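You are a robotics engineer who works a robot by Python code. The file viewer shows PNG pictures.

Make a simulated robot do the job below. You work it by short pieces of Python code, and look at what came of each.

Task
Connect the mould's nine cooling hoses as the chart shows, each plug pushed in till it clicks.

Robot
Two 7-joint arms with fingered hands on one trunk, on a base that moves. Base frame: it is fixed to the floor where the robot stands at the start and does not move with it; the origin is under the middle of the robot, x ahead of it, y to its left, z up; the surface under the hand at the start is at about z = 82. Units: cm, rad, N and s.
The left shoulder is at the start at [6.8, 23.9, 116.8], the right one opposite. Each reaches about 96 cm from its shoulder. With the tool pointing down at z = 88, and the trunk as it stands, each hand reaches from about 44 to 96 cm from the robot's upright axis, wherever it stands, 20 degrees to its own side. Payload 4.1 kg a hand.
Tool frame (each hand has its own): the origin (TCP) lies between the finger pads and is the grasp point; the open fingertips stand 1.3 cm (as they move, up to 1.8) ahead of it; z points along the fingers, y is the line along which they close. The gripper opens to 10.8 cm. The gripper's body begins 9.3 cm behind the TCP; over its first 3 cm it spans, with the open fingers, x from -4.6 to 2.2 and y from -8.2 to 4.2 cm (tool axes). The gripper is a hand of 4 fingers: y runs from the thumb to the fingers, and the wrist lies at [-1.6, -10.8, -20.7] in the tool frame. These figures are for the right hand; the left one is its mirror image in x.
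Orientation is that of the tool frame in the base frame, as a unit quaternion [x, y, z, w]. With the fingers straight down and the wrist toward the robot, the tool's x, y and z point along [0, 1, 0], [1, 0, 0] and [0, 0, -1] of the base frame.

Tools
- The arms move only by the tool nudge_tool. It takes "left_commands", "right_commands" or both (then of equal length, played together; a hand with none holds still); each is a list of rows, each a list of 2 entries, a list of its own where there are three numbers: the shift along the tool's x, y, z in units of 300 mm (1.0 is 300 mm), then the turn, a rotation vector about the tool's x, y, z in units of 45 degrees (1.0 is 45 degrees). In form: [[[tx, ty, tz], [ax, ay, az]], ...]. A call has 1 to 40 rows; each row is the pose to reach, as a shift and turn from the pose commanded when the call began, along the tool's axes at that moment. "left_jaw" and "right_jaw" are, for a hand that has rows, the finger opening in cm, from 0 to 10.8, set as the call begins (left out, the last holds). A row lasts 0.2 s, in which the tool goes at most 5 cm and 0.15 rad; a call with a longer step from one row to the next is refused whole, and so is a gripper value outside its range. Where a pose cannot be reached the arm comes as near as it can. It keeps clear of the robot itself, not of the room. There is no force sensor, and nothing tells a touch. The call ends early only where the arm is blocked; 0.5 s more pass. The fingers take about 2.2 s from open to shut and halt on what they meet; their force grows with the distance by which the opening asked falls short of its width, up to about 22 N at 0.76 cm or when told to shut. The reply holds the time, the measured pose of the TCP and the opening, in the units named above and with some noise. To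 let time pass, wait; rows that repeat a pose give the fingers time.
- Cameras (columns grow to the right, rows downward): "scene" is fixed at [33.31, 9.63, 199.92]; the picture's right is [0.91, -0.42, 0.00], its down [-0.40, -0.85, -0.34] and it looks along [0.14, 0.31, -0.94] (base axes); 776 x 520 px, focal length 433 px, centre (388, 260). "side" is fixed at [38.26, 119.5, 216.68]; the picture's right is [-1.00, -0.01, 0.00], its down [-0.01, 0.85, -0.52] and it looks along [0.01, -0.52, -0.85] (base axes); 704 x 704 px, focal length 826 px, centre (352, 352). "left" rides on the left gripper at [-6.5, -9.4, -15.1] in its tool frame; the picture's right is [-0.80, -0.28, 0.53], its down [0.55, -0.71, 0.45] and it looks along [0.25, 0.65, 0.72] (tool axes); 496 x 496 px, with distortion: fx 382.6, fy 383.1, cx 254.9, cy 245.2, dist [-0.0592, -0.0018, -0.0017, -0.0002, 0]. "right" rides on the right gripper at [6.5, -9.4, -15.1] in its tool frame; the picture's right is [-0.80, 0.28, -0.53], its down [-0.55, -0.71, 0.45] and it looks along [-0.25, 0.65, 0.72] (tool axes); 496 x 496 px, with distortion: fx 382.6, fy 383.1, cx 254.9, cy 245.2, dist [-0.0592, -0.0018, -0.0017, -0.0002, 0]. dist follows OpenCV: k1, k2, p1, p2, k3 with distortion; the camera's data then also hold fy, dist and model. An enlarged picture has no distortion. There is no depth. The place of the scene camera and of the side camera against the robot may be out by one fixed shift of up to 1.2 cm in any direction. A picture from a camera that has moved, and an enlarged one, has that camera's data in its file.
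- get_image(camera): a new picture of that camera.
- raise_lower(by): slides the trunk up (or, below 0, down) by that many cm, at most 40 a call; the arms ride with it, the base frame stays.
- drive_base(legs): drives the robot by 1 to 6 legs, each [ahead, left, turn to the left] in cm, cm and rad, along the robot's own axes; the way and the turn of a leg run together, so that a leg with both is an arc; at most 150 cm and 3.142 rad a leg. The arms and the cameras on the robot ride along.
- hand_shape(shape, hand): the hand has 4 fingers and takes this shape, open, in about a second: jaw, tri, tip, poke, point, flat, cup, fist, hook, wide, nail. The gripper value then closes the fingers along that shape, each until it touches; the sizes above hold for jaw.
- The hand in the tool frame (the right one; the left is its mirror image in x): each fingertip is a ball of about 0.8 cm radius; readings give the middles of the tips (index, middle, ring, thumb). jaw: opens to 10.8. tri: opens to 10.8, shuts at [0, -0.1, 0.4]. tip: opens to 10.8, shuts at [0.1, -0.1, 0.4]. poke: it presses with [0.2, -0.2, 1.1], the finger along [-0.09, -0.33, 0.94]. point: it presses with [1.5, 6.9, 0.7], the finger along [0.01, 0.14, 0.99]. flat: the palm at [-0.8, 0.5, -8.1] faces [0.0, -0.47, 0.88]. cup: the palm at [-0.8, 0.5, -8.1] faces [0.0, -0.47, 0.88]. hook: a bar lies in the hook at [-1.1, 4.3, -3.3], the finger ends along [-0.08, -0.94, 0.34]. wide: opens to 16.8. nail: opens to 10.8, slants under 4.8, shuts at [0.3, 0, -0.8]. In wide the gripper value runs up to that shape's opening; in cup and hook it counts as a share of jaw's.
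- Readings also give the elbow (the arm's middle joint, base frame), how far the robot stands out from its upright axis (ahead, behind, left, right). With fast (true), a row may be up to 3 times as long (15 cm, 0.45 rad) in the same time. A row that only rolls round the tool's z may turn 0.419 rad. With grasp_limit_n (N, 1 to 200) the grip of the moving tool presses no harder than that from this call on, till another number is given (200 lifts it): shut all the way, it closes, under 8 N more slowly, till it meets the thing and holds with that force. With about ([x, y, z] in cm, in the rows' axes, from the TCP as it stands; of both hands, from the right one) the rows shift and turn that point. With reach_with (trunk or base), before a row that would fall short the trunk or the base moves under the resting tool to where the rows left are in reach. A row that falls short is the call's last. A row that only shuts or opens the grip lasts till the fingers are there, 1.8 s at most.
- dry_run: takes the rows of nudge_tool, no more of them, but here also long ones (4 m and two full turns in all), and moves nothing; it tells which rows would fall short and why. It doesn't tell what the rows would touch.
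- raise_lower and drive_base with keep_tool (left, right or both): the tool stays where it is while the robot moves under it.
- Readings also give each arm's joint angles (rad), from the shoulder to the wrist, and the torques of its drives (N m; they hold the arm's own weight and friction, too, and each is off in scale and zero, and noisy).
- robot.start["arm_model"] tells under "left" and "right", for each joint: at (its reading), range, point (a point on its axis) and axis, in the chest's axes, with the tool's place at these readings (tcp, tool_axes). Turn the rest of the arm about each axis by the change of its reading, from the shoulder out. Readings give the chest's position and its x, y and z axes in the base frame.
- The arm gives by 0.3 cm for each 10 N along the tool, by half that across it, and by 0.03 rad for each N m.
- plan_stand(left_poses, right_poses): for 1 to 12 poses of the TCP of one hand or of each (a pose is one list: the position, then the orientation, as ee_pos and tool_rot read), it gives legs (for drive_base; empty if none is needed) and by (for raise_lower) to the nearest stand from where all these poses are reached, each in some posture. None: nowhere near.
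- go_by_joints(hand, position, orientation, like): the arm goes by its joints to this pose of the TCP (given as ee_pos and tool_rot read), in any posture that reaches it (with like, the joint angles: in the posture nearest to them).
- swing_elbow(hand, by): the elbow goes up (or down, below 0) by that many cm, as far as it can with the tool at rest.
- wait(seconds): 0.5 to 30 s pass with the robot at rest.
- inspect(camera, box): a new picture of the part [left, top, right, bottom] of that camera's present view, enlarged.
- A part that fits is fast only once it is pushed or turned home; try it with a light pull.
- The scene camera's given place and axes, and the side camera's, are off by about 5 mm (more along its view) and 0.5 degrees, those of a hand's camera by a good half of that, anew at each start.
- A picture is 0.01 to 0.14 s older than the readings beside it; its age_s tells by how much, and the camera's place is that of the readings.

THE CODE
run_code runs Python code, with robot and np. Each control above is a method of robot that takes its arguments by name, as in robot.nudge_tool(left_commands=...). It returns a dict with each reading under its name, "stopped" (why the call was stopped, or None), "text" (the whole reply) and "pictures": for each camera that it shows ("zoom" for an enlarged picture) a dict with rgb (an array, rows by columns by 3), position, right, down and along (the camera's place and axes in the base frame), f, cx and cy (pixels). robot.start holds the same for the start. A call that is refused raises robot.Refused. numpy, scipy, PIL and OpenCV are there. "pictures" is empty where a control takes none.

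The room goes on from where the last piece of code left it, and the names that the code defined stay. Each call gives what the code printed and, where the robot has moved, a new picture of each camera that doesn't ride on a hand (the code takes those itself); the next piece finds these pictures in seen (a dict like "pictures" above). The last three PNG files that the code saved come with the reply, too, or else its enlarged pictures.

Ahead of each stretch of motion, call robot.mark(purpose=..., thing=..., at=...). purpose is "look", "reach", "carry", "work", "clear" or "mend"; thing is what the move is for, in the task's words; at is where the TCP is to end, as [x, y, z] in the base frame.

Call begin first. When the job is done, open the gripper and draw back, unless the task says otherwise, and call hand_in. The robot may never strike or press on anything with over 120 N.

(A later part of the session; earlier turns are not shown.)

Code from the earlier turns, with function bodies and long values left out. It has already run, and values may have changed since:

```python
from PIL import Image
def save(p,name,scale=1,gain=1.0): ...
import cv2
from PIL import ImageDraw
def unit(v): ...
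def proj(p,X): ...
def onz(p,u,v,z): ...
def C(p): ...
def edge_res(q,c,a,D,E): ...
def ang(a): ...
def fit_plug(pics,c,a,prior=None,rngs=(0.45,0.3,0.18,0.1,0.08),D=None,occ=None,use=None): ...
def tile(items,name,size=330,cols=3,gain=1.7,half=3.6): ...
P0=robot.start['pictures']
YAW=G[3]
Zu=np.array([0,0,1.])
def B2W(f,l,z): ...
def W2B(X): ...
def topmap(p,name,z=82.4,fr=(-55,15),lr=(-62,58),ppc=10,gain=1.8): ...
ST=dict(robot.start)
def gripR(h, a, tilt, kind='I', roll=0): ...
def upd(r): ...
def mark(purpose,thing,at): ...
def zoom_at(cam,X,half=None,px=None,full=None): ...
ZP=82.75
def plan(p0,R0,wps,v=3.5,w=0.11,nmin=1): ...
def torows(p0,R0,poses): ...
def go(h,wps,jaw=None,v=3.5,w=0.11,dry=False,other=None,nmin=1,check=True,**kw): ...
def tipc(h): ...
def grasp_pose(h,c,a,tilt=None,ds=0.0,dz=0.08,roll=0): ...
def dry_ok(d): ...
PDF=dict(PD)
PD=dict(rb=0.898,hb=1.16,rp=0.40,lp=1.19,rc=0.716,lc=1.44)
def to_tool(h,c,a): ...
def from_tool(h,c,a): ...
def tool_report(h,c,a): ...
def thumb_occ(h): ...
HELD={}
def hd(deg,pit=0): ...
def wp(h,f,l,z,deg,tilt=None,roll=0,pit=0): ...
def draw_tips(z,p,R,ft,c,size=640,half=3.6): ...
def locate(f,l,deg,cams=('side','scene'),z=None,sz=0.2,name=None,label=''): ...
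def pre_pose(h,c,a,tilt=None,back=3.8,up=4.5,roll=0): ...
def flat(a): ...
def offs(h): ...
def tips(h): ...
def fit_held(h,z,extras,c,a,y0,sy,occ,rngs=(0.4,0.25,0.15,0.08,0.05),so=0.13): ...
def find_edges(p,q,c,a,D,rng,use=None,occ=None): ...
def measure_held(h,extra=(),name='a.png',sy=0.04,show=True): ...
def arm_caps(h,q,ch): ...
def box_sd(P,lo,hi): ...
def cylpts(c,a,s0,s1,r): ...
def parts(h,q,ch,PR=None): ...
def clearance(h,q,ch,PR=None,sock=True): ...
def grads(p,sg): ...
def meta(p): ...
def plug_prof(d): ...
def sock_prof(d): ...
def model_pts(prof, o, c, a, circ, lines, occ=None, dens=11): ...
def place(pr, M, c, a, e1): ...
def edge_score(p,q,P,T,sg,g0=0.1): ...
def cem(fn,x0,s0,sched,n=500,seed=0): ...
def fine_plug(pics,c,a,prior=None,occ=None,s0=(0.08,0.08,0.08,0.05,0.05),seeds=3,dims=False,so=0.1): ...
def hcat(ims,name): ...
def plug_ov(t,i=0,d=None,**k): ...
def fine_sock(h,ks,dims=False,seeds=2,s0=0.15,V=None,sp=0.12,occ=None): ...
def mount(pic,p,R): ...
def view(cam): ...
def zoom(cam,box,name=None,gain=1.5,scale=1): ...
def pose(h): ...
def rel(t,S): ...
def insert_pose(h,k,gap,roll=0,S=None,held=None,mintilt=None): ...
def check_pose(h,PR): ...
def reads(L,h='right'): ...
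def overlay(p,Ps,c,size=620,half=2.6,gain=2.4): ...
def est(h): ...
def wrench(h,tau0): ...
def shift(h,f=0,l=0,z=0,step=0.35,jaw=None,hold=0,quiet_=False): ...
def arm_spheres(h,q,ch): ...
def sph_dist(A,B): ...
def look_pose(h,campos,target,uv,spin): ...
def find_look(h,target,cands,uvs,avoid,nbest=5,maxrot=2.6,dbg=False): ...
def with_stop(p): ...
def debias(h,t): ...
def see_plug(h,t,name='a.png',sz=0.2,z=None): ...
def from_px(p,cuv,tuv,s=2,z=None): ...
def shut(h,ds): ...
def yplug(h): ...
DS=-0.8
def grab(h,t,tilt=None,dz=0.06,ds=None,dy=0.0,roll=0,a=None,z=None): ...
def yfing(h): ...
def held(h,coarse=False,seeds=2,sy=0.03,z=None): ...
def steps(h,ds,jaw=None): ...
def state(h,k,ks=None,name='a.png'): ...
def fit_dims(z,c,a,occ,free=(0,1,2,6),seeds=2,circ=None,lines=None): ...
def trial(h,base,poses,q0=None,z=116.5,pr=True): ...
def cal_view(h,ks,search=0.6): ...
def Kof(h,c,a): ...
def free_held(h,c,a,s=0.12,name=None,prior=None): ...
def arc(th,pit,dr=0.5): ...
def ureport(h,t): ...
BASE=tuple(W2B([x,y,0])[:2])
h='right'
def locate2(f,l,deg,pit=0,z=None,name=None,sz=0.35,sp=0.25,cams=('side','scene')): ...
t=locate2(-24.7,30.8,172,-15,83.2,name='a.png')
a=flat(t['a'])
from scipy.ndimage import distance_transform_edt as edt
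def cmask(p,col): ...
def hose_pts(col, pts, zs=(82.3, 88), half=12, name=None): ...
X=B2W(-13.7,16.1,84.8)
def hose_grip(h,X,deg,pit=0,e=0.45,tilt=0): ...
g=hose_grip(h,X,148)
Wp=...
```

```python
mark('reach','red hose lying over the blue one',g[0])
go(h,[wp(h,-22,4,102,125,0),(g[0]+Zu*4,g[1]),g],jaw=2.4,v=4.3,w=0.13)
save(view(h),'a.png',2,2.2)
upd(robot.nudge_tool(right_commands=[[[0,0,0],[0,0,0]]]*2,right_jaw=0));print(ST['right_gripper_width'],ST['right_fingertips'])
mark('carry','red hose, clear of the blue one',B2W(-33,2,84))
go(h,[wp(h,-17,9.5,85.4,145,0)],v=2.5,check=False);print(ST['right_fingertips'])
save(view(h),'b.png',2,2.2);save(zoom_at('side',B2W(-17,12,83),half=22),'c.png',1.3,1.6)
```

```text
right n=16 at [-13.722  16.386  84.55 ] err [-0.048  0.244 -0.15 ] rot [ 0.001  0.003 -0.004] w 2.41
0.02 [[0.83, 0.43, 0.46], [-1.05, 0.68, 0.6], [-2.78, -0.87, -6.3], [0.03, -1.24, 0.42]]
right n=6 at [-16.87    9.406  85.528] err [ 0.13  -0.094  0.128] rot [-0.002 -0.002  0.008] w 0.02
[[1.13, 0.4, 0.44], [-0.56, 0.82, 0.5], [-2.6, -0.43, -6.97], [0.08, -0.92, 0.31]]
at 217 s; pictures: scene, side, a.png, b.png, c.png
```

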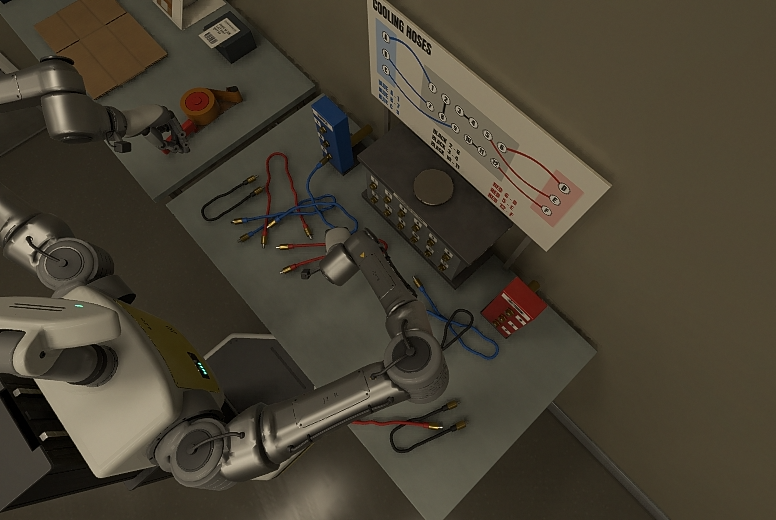

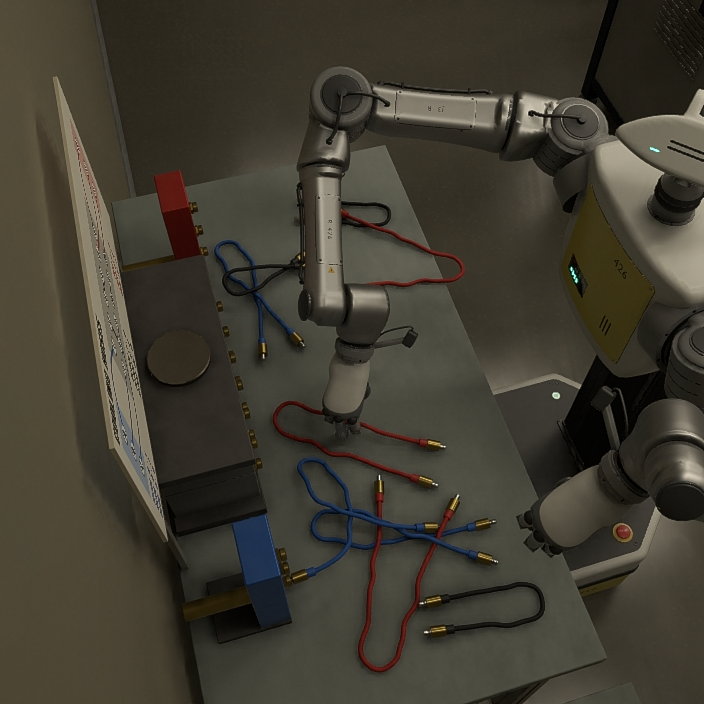

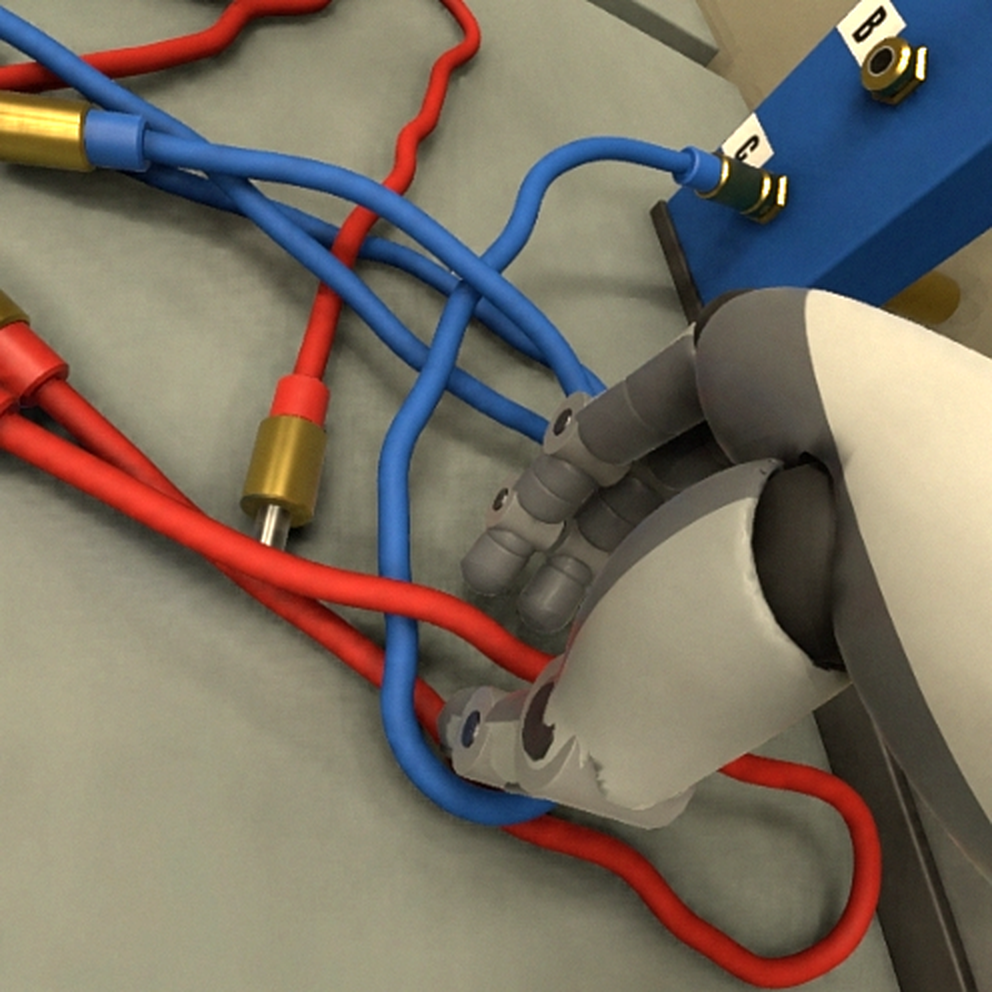

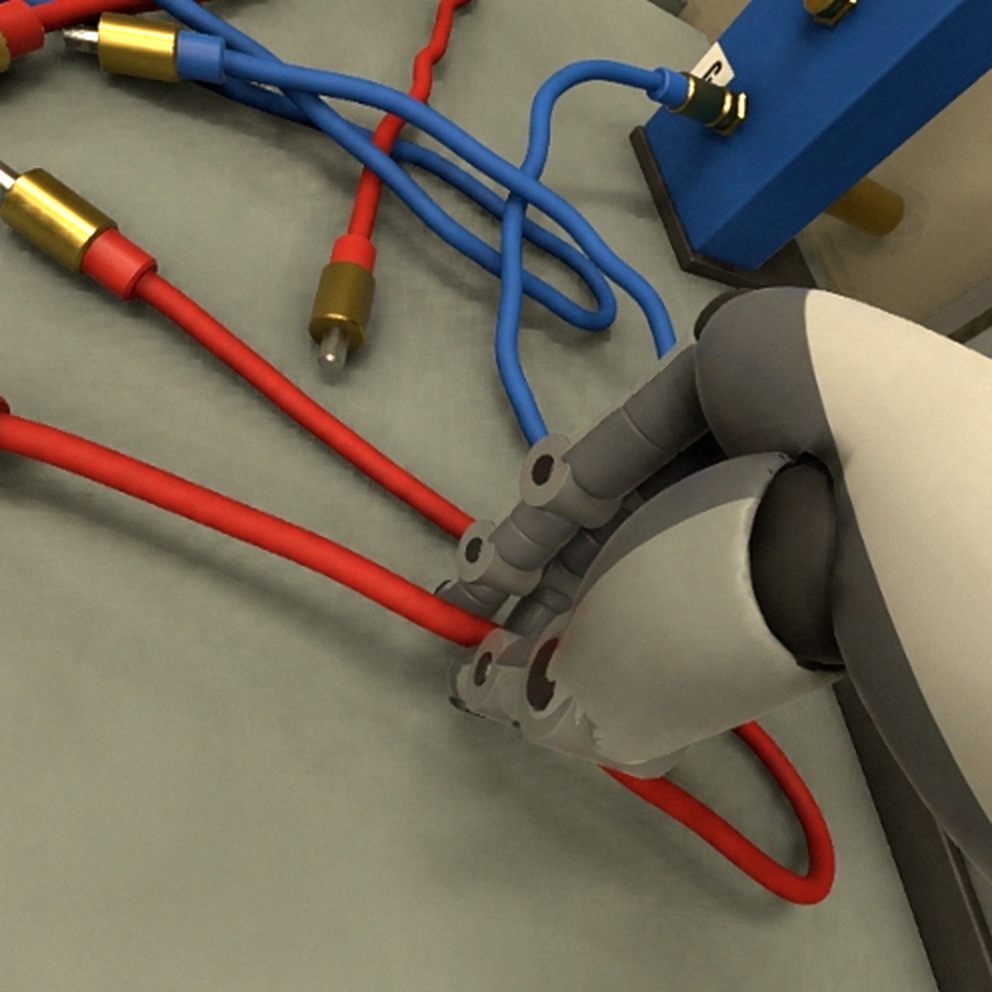

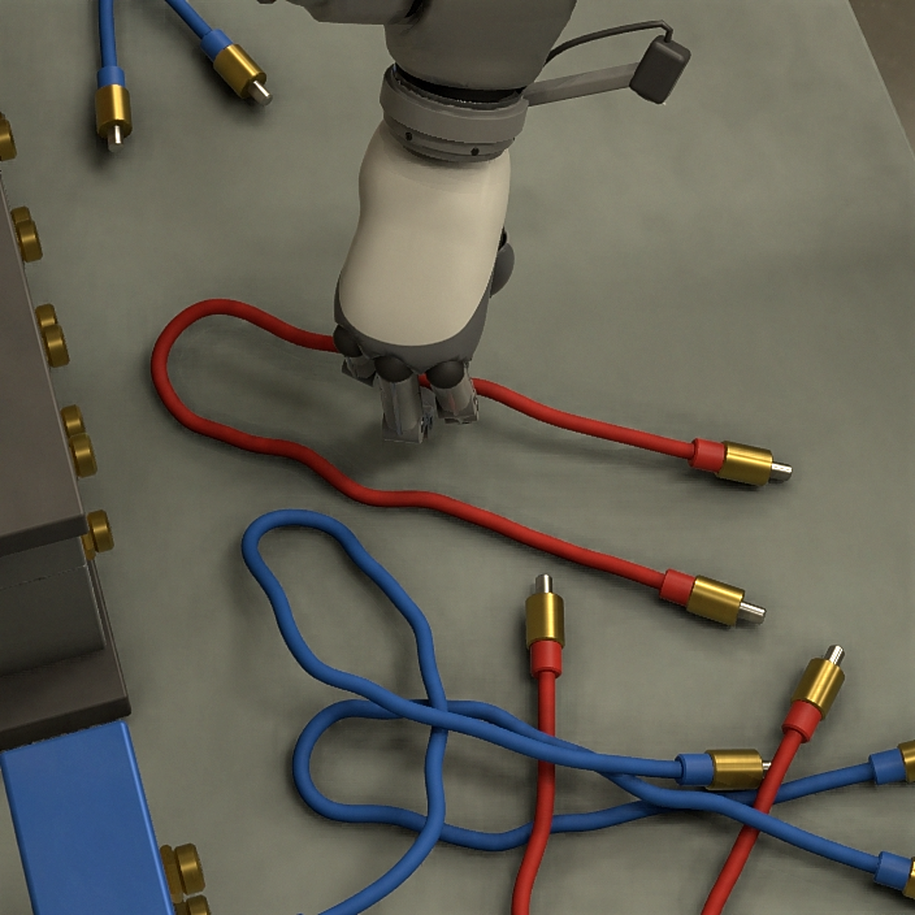

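```python
W=[wp(h,-26,3,88,125,0),wp(h,-35,-2,86.5,104,0),wp(h,-36,-2,83.8,102,0)]
go(h,W,v=3.5,w=0.12)
mark('clear','red hose',B2W(-30,3,92))
steps(h,[(0,0,0),(0,0,0.3),(0.3,0,2.5),(2,1,6)],jaw=2.6)
P0['scene']=view('scene');P0['side']=view('side')
topmap(zoom('side',[150,130,620,700]),'c.png');save(zoom_at('scene',B2W(-17,25,83),half=14),'a.png',1.6,1.6)
t=locate2(-24.3,30.5,171,-15,83.2,name='b.png')
```

```text
NOT MOVED right hand would fall short: row 7, 8, 9, 10 (row 7: joint 4 at its end (1 is at the shoulder); short by 0.7 cm and 0.017 rad; the last pose is in reach with the trunk moved by 5.0 cm; with reach_with the robot looks for a place from which the rows are in reach)
right fingertips at the last pose, as now bent (base frame): [[23.1, 38.1, 83.5], [24.4, 36.6, 83.4], [24.3, 34.3, 91.0], [22.5, 36.5, 83.6]]
Traceback (most recent call last):
  File "code121", line 2, in <module>
    go(h,W,v=3.5,w=0.12)
    ~~^^^^^^^^^^^^^^^^^^
  File "code18", line 35, in go
    if not dry_ok(d): print('NOT MOVED',d['text']);raise RuntimeError('dry run')
                                                   ^^^^^^^^^^^^^^^^^^^^^^^^^^^^^
RuntimeError: dry run
at 217 s; pictures: scene, side
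```

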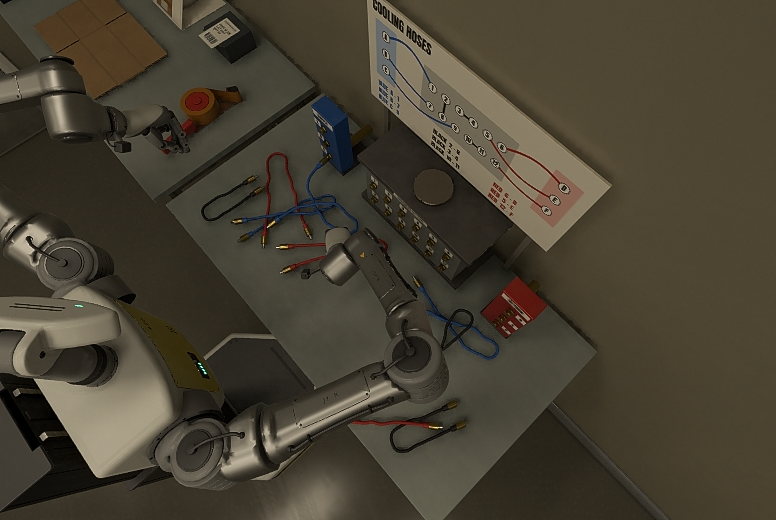

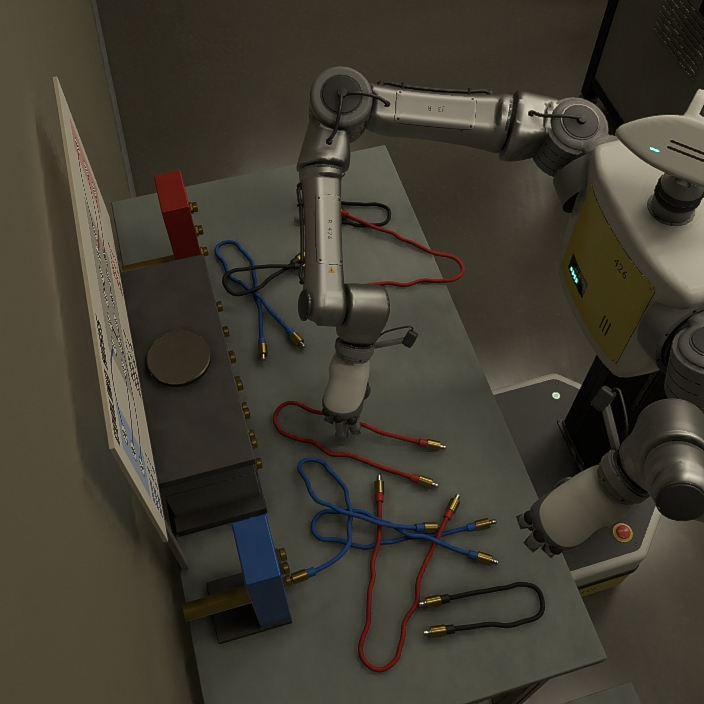

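```python
W=[wp(h,-26,3,88,125,0,roll=8),wp(h,-35,-1,86.5,104,0,roll=20),wp(h,-36,-1,84.0,102,0,roll=20)]
go(h,W,v=3.5,w=0.12)
mark('clear','red hose',B2W(-30,3,92))
steps(h,[(0,0,0),(0,0,0.3),(0.8,0,2.5),(3,1,6)],jaw=2.6)
P0['scene']=view('scene');P0['side']=view('side')
topmap(zoom('side',[150,130,620,700]),'c.png');save(zoom_at('scene',B2W(-17,25,83),half=14),'a.png',1.6,1.6)
t=locate2(-24.3,30.5,171,-15,83.2,name='b.png')
```

```text
right n=10 at [-36.267  -0.895  84.116] err [-0.267  0.105  0.116] rot [-0.003 -0.001 -0.002] w 0.02
  steps to [3 1 6] went [3.017 1.009 5.865] force change [ 1.2 -0.   1.1] w 2.69
[-24.452  30.511  83.146] hd -188.8 pitch -16.2 inl 107 [80, 86]
at 222 s; pictures: scene, side, c.png, a.png, b.png
```

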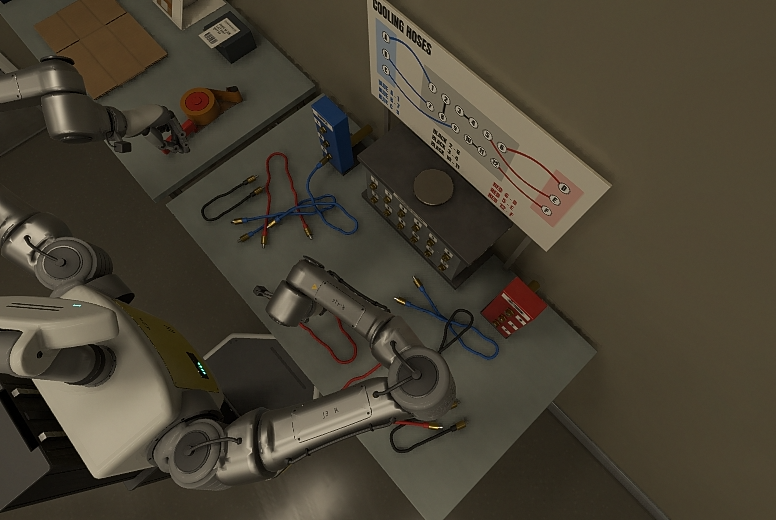

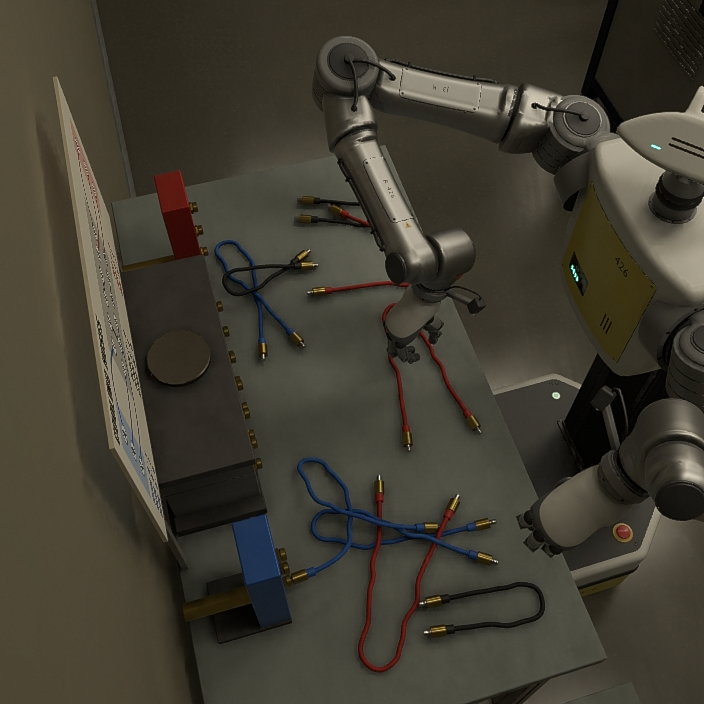

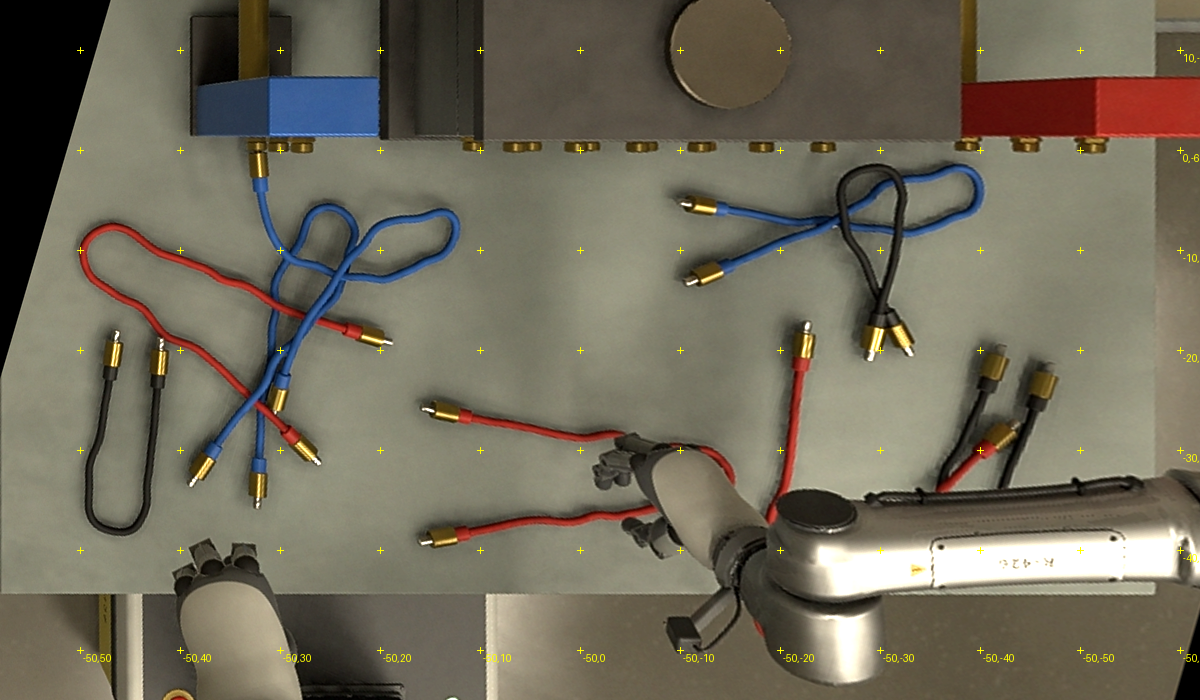

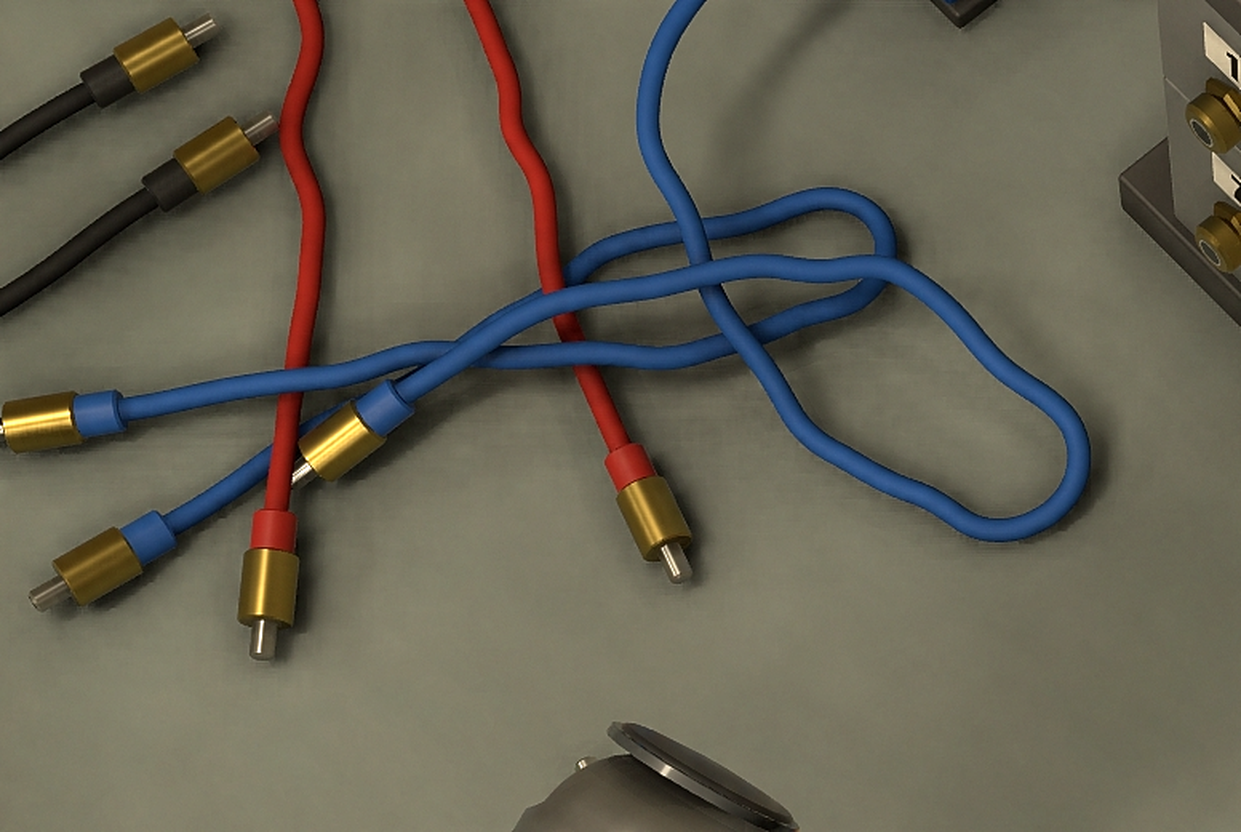

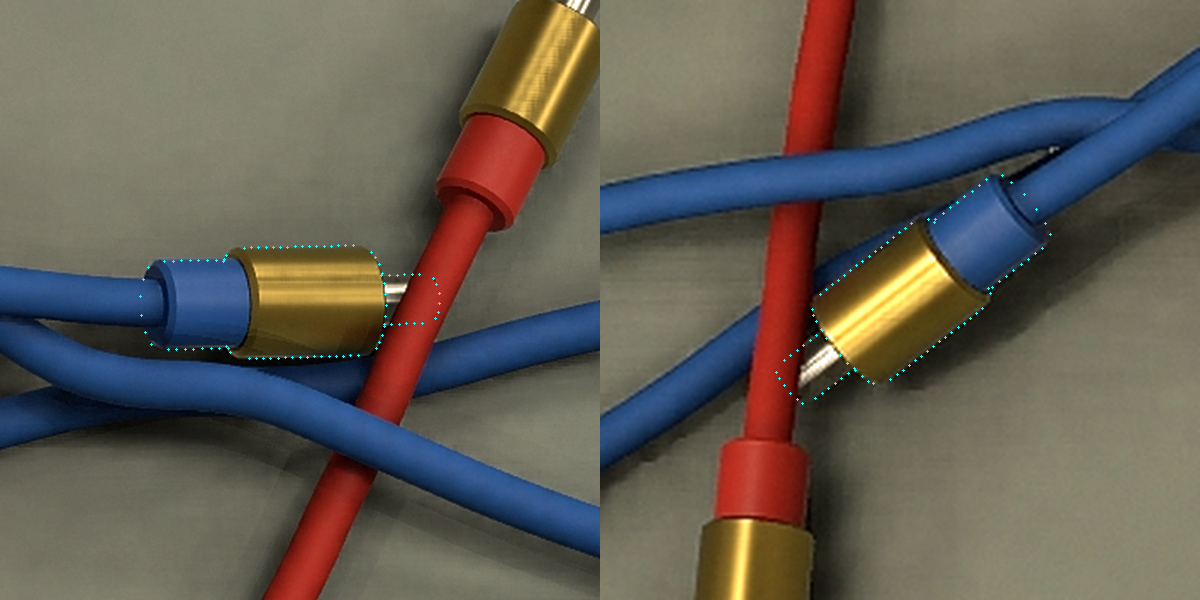

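```python
o2=hose_pts('blue',[(-20.5,29.2),(-19,28.4),(-17,27.3),(-15,26),(-13,24.5),(-11,23)],name='a.png')
```

```text
[[-19.54, 29.64, 84.5]]
  [[-18.81, 29.02, 84.18], [-18.68, 29.28, 84.98]]
  [[-16.94, 27.64, 83.78], [-16.64, 28.36, 85.94]]
  [[-15.04, 25.95, 83.5], [-14.67, 26.97, 86.42]]
  [[-12.96, 24.63, 83.46], [-12.62, 25.72, 86.5]]
  [[-10.23, 23.46, 83.74], [-10.03, 24.28, 85.98]]
at 222 s; pictures: a.png
```

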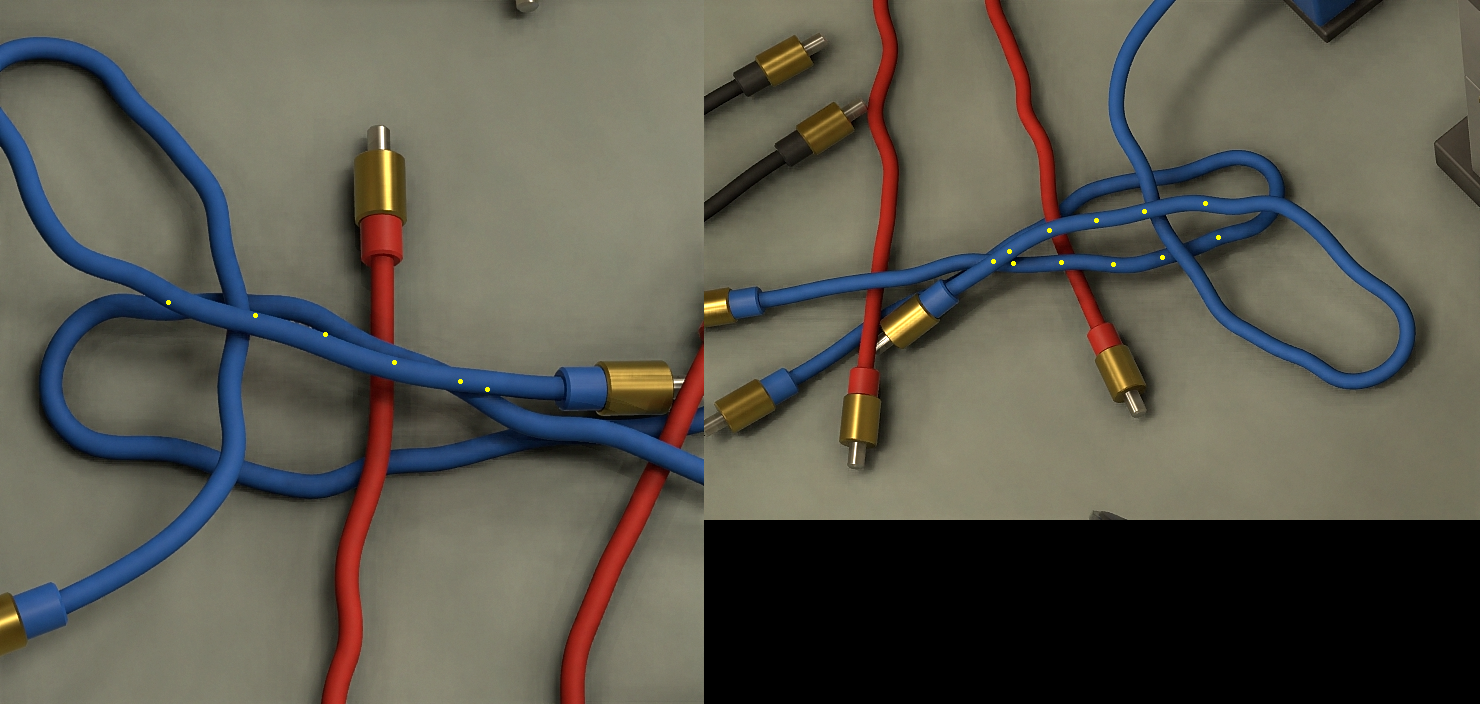

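```python
X=B2W(-15.8,27.8,86.2);g=hose_grip(h,X,147,-10)
W1=[wp(h,-22,18,96,130,0,roll=5),(g[0]+Zu*4,g[1]),g]
W2=[wp(h,-14.2,26.8,87,146,0,pit=-8),wp(h,-13.5,25,93,135,0,pit=12),wp(h,-14,20,99,90,0,pit=20),wp(h,-16,11,97,40,0,pit=20),wp(h,-19,4,89,0,0,pit=8),wp(h,-19.5,4,84.4,-5,0,pit=0)]
trial(h,BASE,W1+W2);d=go(h,W1+W2,dry=True)
if dry_ok(d):
    mark('reach','blue hose',g[0]);go(h,W1,jaw=2.4,v=4.3,w=0.13)
    upd(robot.nudge_tool(right_commands=[[[0,0,0],[0,0,0]]]*2,right_jaw=0));print(ST['right_gripper_width'],ST['right_fingertips'])
    mark('carry','blue hose, free end toward 9',W2[-1][0]);go(h,W2[:-1],v=3.5,w=0.135)
    print(ST['right_fingertips']);save(view(h),'b.png',2,2.2);topmap(zoom('side',[150,130,620,700]),'c.png');topmap(view('scene'),'a.png')
```

```text
[-22.  18.  96.] err 0.000 mg 0.69 worst 0.000 0.27 [ 1.8  0.6 -1.6  1.8 -1.9  1.  -2.1] elbow [-26. -20. 129.] 
  [-15.8  27.8  90.1] err 0.000 mg 0.61 worst 0.000 0.61 [ 1.8  0.3 -1.7  1.4 -1.9  0.7 -2.4] elbow [-25. -10. 126.] 
  [-15.8  27.8  86.1] err 0.000 mg 0.63 worst 0.000 0.62 [ 1.8  0.2 -1.8  1.4 -1.9  0.7 -2.3] elbow [-25.  -8. 125.] 
  [-14.2  26.8  87. ] err 0.000 mg 0.60 worst 0.000 0.60 [ 1.8  0.3 -1.8  1.4 -1.9  0.6 -2.4] elbow [-25. -10. 125.] 
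  [-13.5  25.   93. ] err 0.000 mg 0.50 worst 0.000 0.50 [ 1.6  0.5 -1.6  1.4 -1.6  0.7 -2.5] elbow [-24. -18. 122.] 
  [-14.  20.  99.] err 0.000 mg 0.78 worst 0.000 0.66 [ 1.8  0.6 -1.5  1.7 -2.   1.  -1.3] elbow [-26. -20. 129.] 
  [-16.  11.  97.] err 0.000 mg 0.57 worst 0.000 0.57 [ 2.   0.4 -1.8  1.8 -1.8  1.4 -0.4] elbow [-28. -13. 135.] 
  [-19.   4.  89.] err 0.000 mg 0.48 worst 0.000 0.48 [ 1.9  0.3 -2.   1.6 -1.4  1.5 -0.1] elbow [-26. -11. 130.] 
  [-19.5   4.   84.4] err 0.000 mg 0.46 worst 0.000 0.46 [ 1.8  0.3 -2.   1.4 -1.3  1.5 -0.2] elbow [-25. -11. 125.] 
42 rows: every row is in reach
right fingertips at the last pose, as now bent (base frame): [[39.0, 45.5, 84.1], [37.2, 45.1, 84.1], [34.9, 47.5, 90.4], [37.1, 49.4, 84.2]]
right n=12 at [-15.677  27.876  86.236] err [0.082 0.043 0.134] rot [ 0.001 -0.002 -0.003] w 2.21
0.0 [[1.0, 0.4, 0.56], [-1.09, 0.61, 0.55], [-2.72, -0.82, -6.23], [0.03, -1.39, 0.37]]
right n=24 at [-19.012   4.004  88.94 ] err [-0.012  0.004 -0.06 ] rot [-0.     0.008  0.002] w 0.0
[[1.43, 0.36, 0.49], [-1.06, 0.61, 0.63], [-2.67, -0.35, -7.1], [-0.05, -1.45, 0.52]]
at 233 s; pictures: scene, side, b.png, c.png, a.png
```

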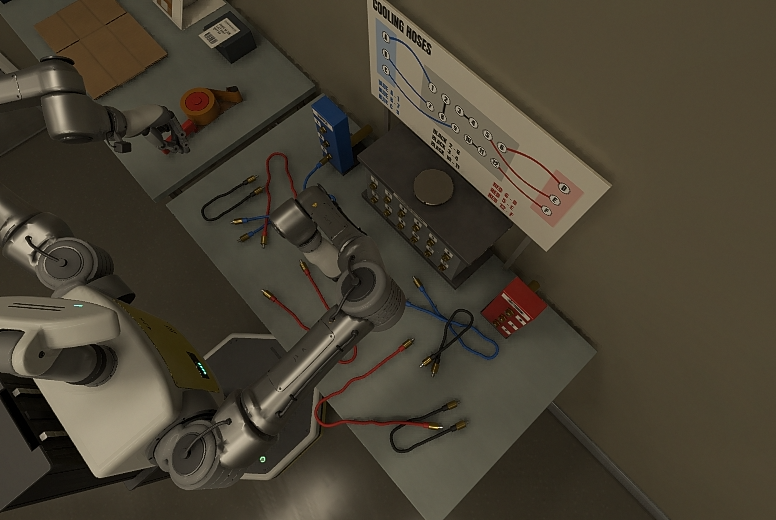

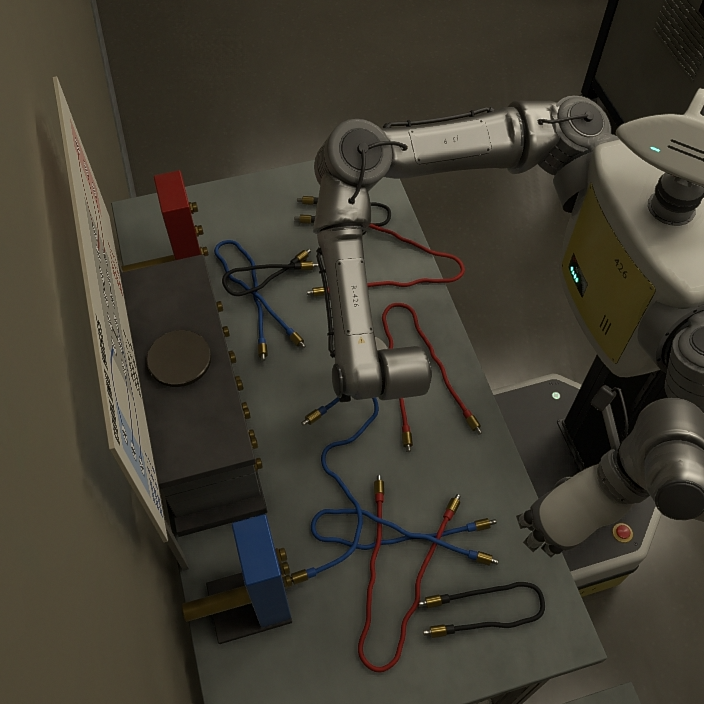

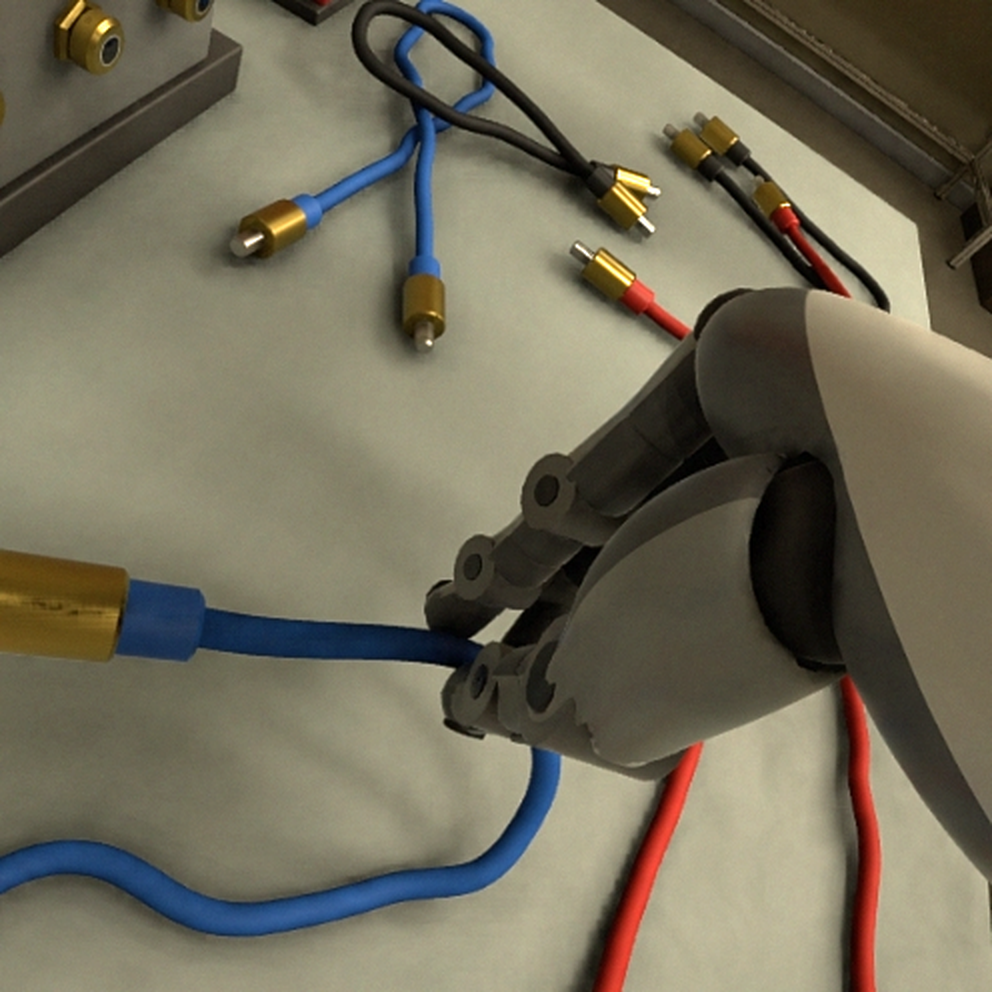

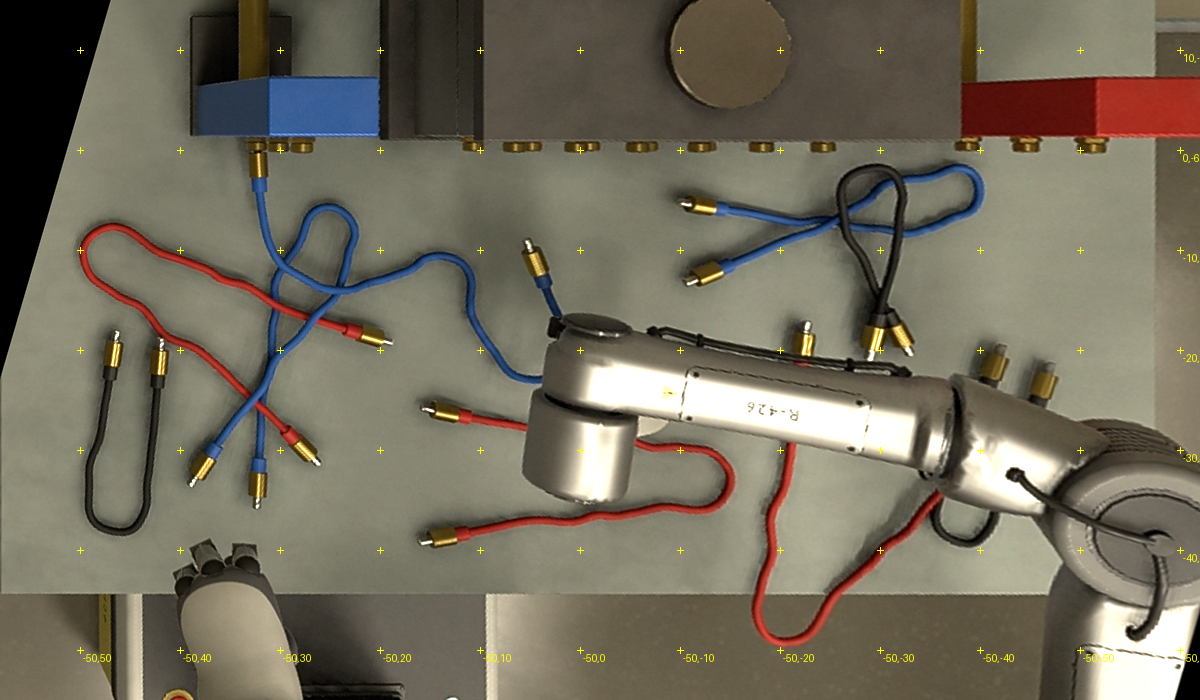

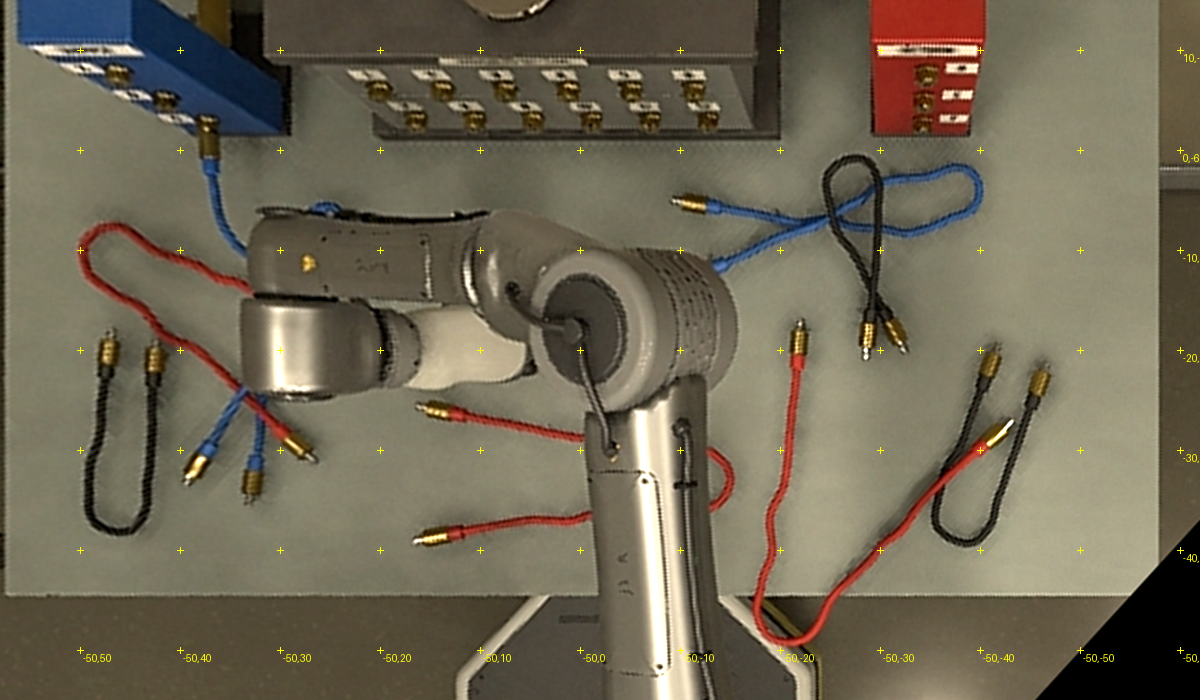

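```python
go(h,[wp(h,-20,2.5,84.6,-6,0,pit=-6)],v=2.0,check=False)
mark('reach','blue plug for 9',B2W(-12,4,83.3))
steps(h,[(0,0,0),(0,0,0.2),(0.5,0,1.5),(2.0,0.3,3.0)],jaw=2.9)
V=view(h);save(V,'b.png',2,2.2)
P0['scene']=view('scene');P0['side']=view('side');topmap(zoom('side',[150,130,620,700]),'c.png')
```

```text
right n=5 at [-19.888   2.553  84.564] err [ 0.112  0.053 -0.036] rot [-0.002 -0.002  0.004] w 0.0
  steps to [2.  0.3 3. ] went [2.052 0.254 3.026] force change [ 0.9 -0.3  0.3] w 2.48
at 236 s; pictures: scene, side, b.png, c.png
```

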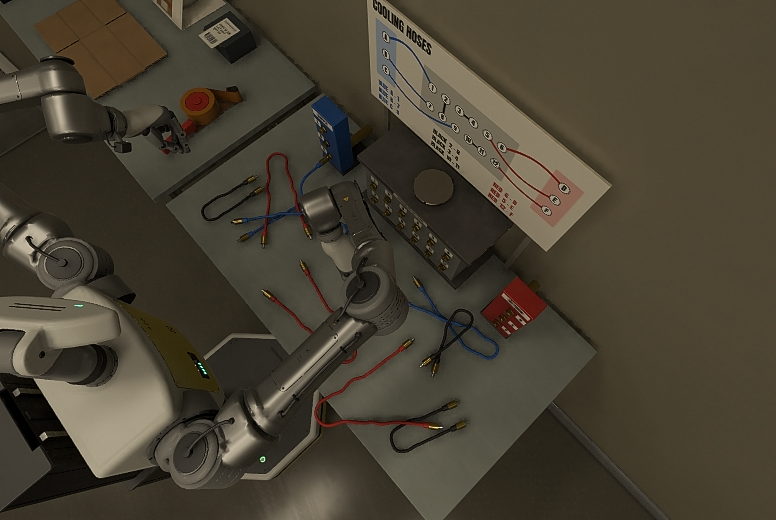

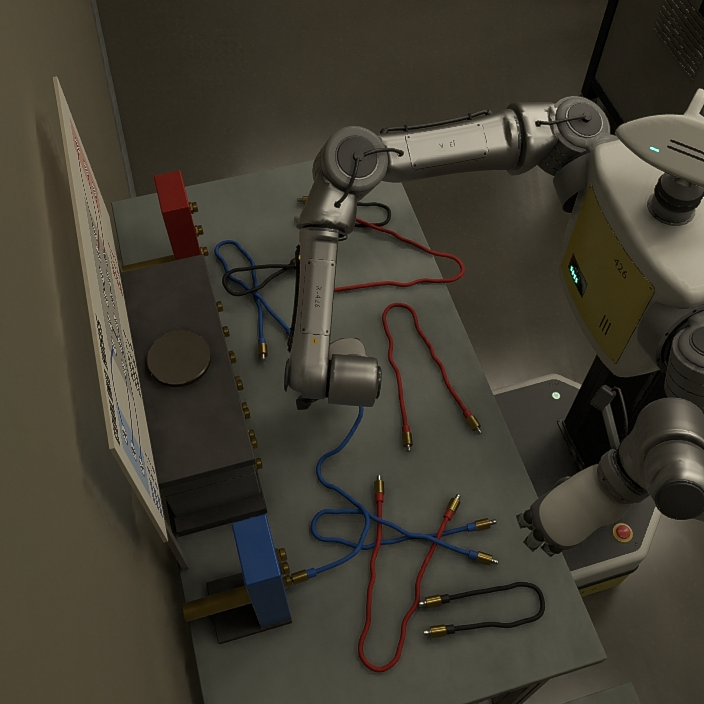

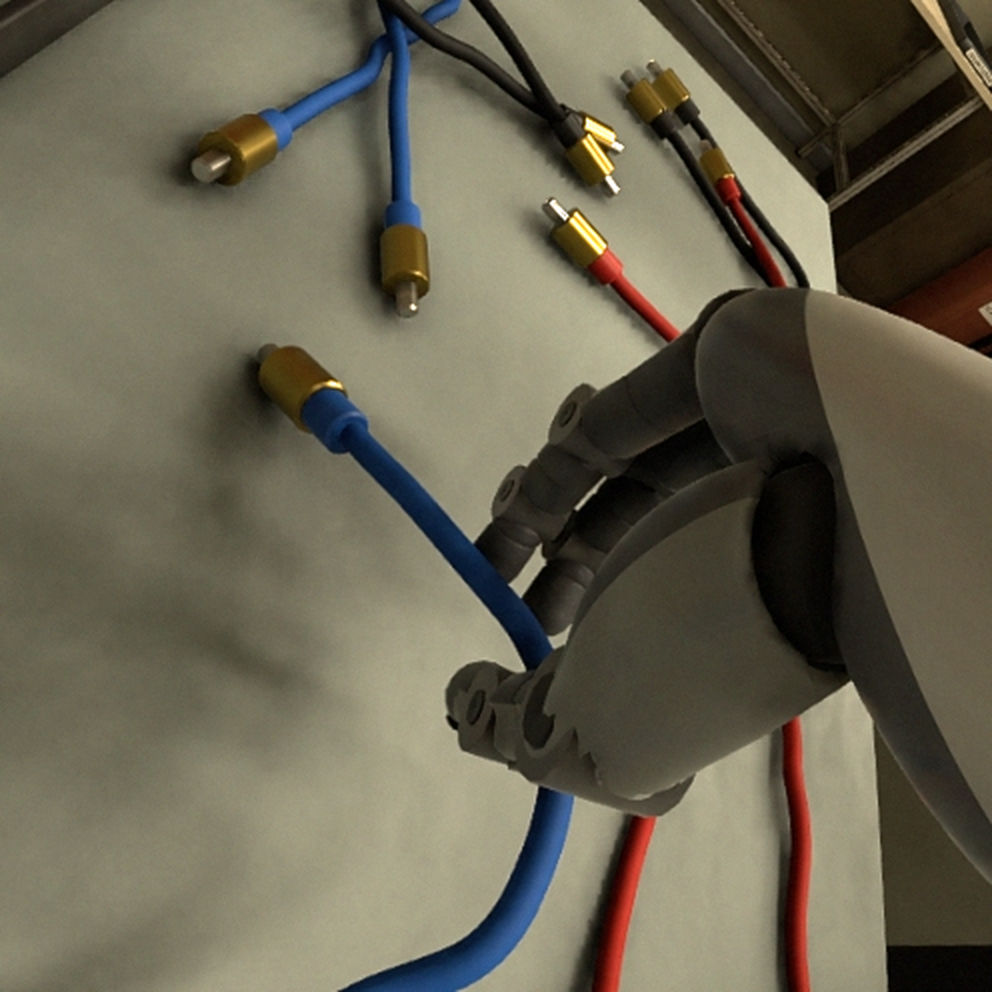

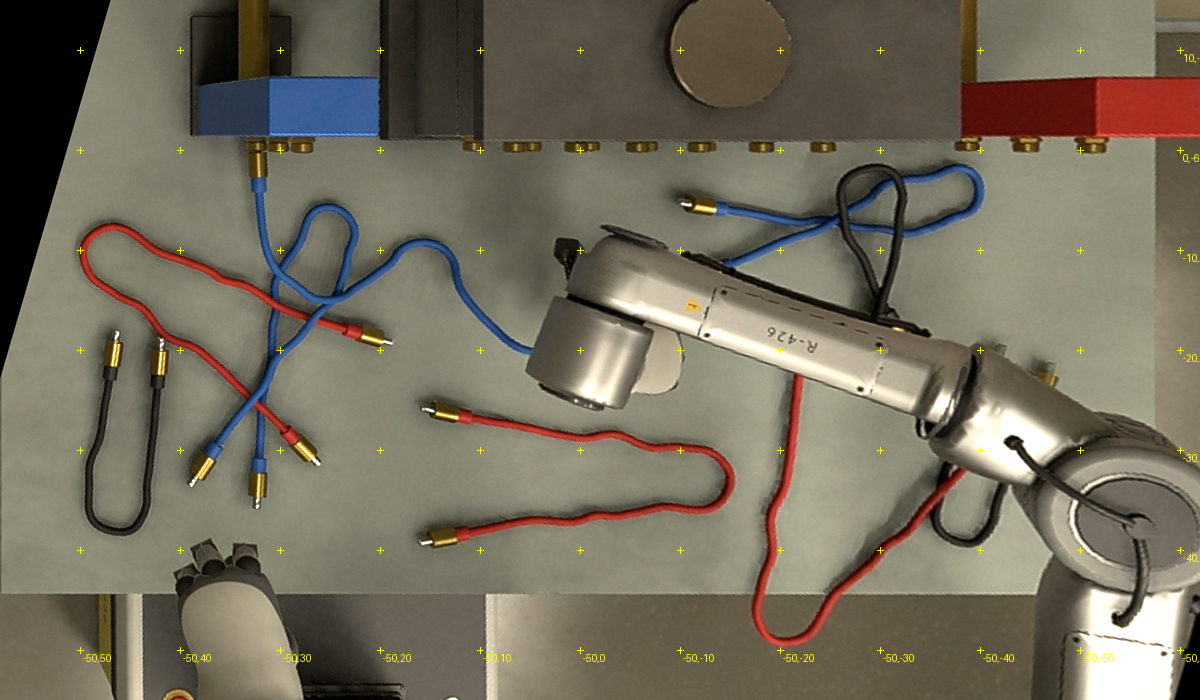

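```python
def guess(V,cuv,tuv,z,pit,s=2):
    c=onz(C(V),cuv[0]/s,cuv[1]/s,z);a=unit(onz(C(V),tuv[0]/s,tuv[1]/s,z+2.4*np.sin(np.radians(pit)))-c);return dict(c=c,a=a)
def see_free(h,t,name='a.png',sz=0.5):
    z0=t['c'][2];zm=zoom_at(h,t['c'],half=3.8);occ=thumb_occ(h);best=None
    for dc in([0,0],[.4,0],[-.4,0],[0,.4],[0,-.4]):
        r=fit_plug([zm],t['c']+np.r_[dc,0],t['a'],prior=lambda c,a:np.array([(c[2]-z0)/sz,(a[2]-t['a'][2])/0.2]),occ=occ,rngs=(0.45,0.3,0.18,0.1,0.06))
        E=r['Es'][0];r['inl']=int((np.abs(edge_res(C(zm),r['c'],r['a'],PD,E)/E['w'][E['ok']])<1.0).sum())
        if best is None or r['inl']>best['inl']: best=r
    r=fine_plug([zm],best['c'],best['a'],occ=occ,prior=lambda c,a:0.5*((c[:,2]-z0)/sz)**2,seeds=3,s0=(.1,.1,.14,.05,.06))
    print('  seen q %.2f:'%r['q'],end='');tool_report(h,r['c'],r['a'])
    if name: hcat([plug_ov(r,size=600,half=3.6)],name)
    return r
t=guess(V,(300,388),(262,350),83.3,-22);print(W2B(t['c']),np.degrees(ang(t['a']))-[np.degrees(YAW),0]);r=see_free(h,t)
print(W2B(pose(h)[0]),ST['right_fingertips']);save(zoom_at('side',B2W(-17,3,85),half=12),'b.png',1.2,1.8);save(zoom_at('scene',B2W(-17,3,85),half=12),'c.png',1.2,1.8)
```

```text
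[-11.252  -4.036  83.3  ] [-38.378 -25.494]
  seen q 0.75:  in tool: c [7.462 6.017 3.394] tilt 34.8 yaw 33.8 | bench [-11.332  -3.949  83.45 ] hd -47.3 pitch -32.7
[-17.768   2.758  87.575] [[0.85, 2.25, 0.41], [-1.03, 1.78, 0.23], [-2.67, -0.73, -6.8], [-0.04, -1.38, 0.2]]
at 236 s; pictures: a.png, b.png, c.png
```

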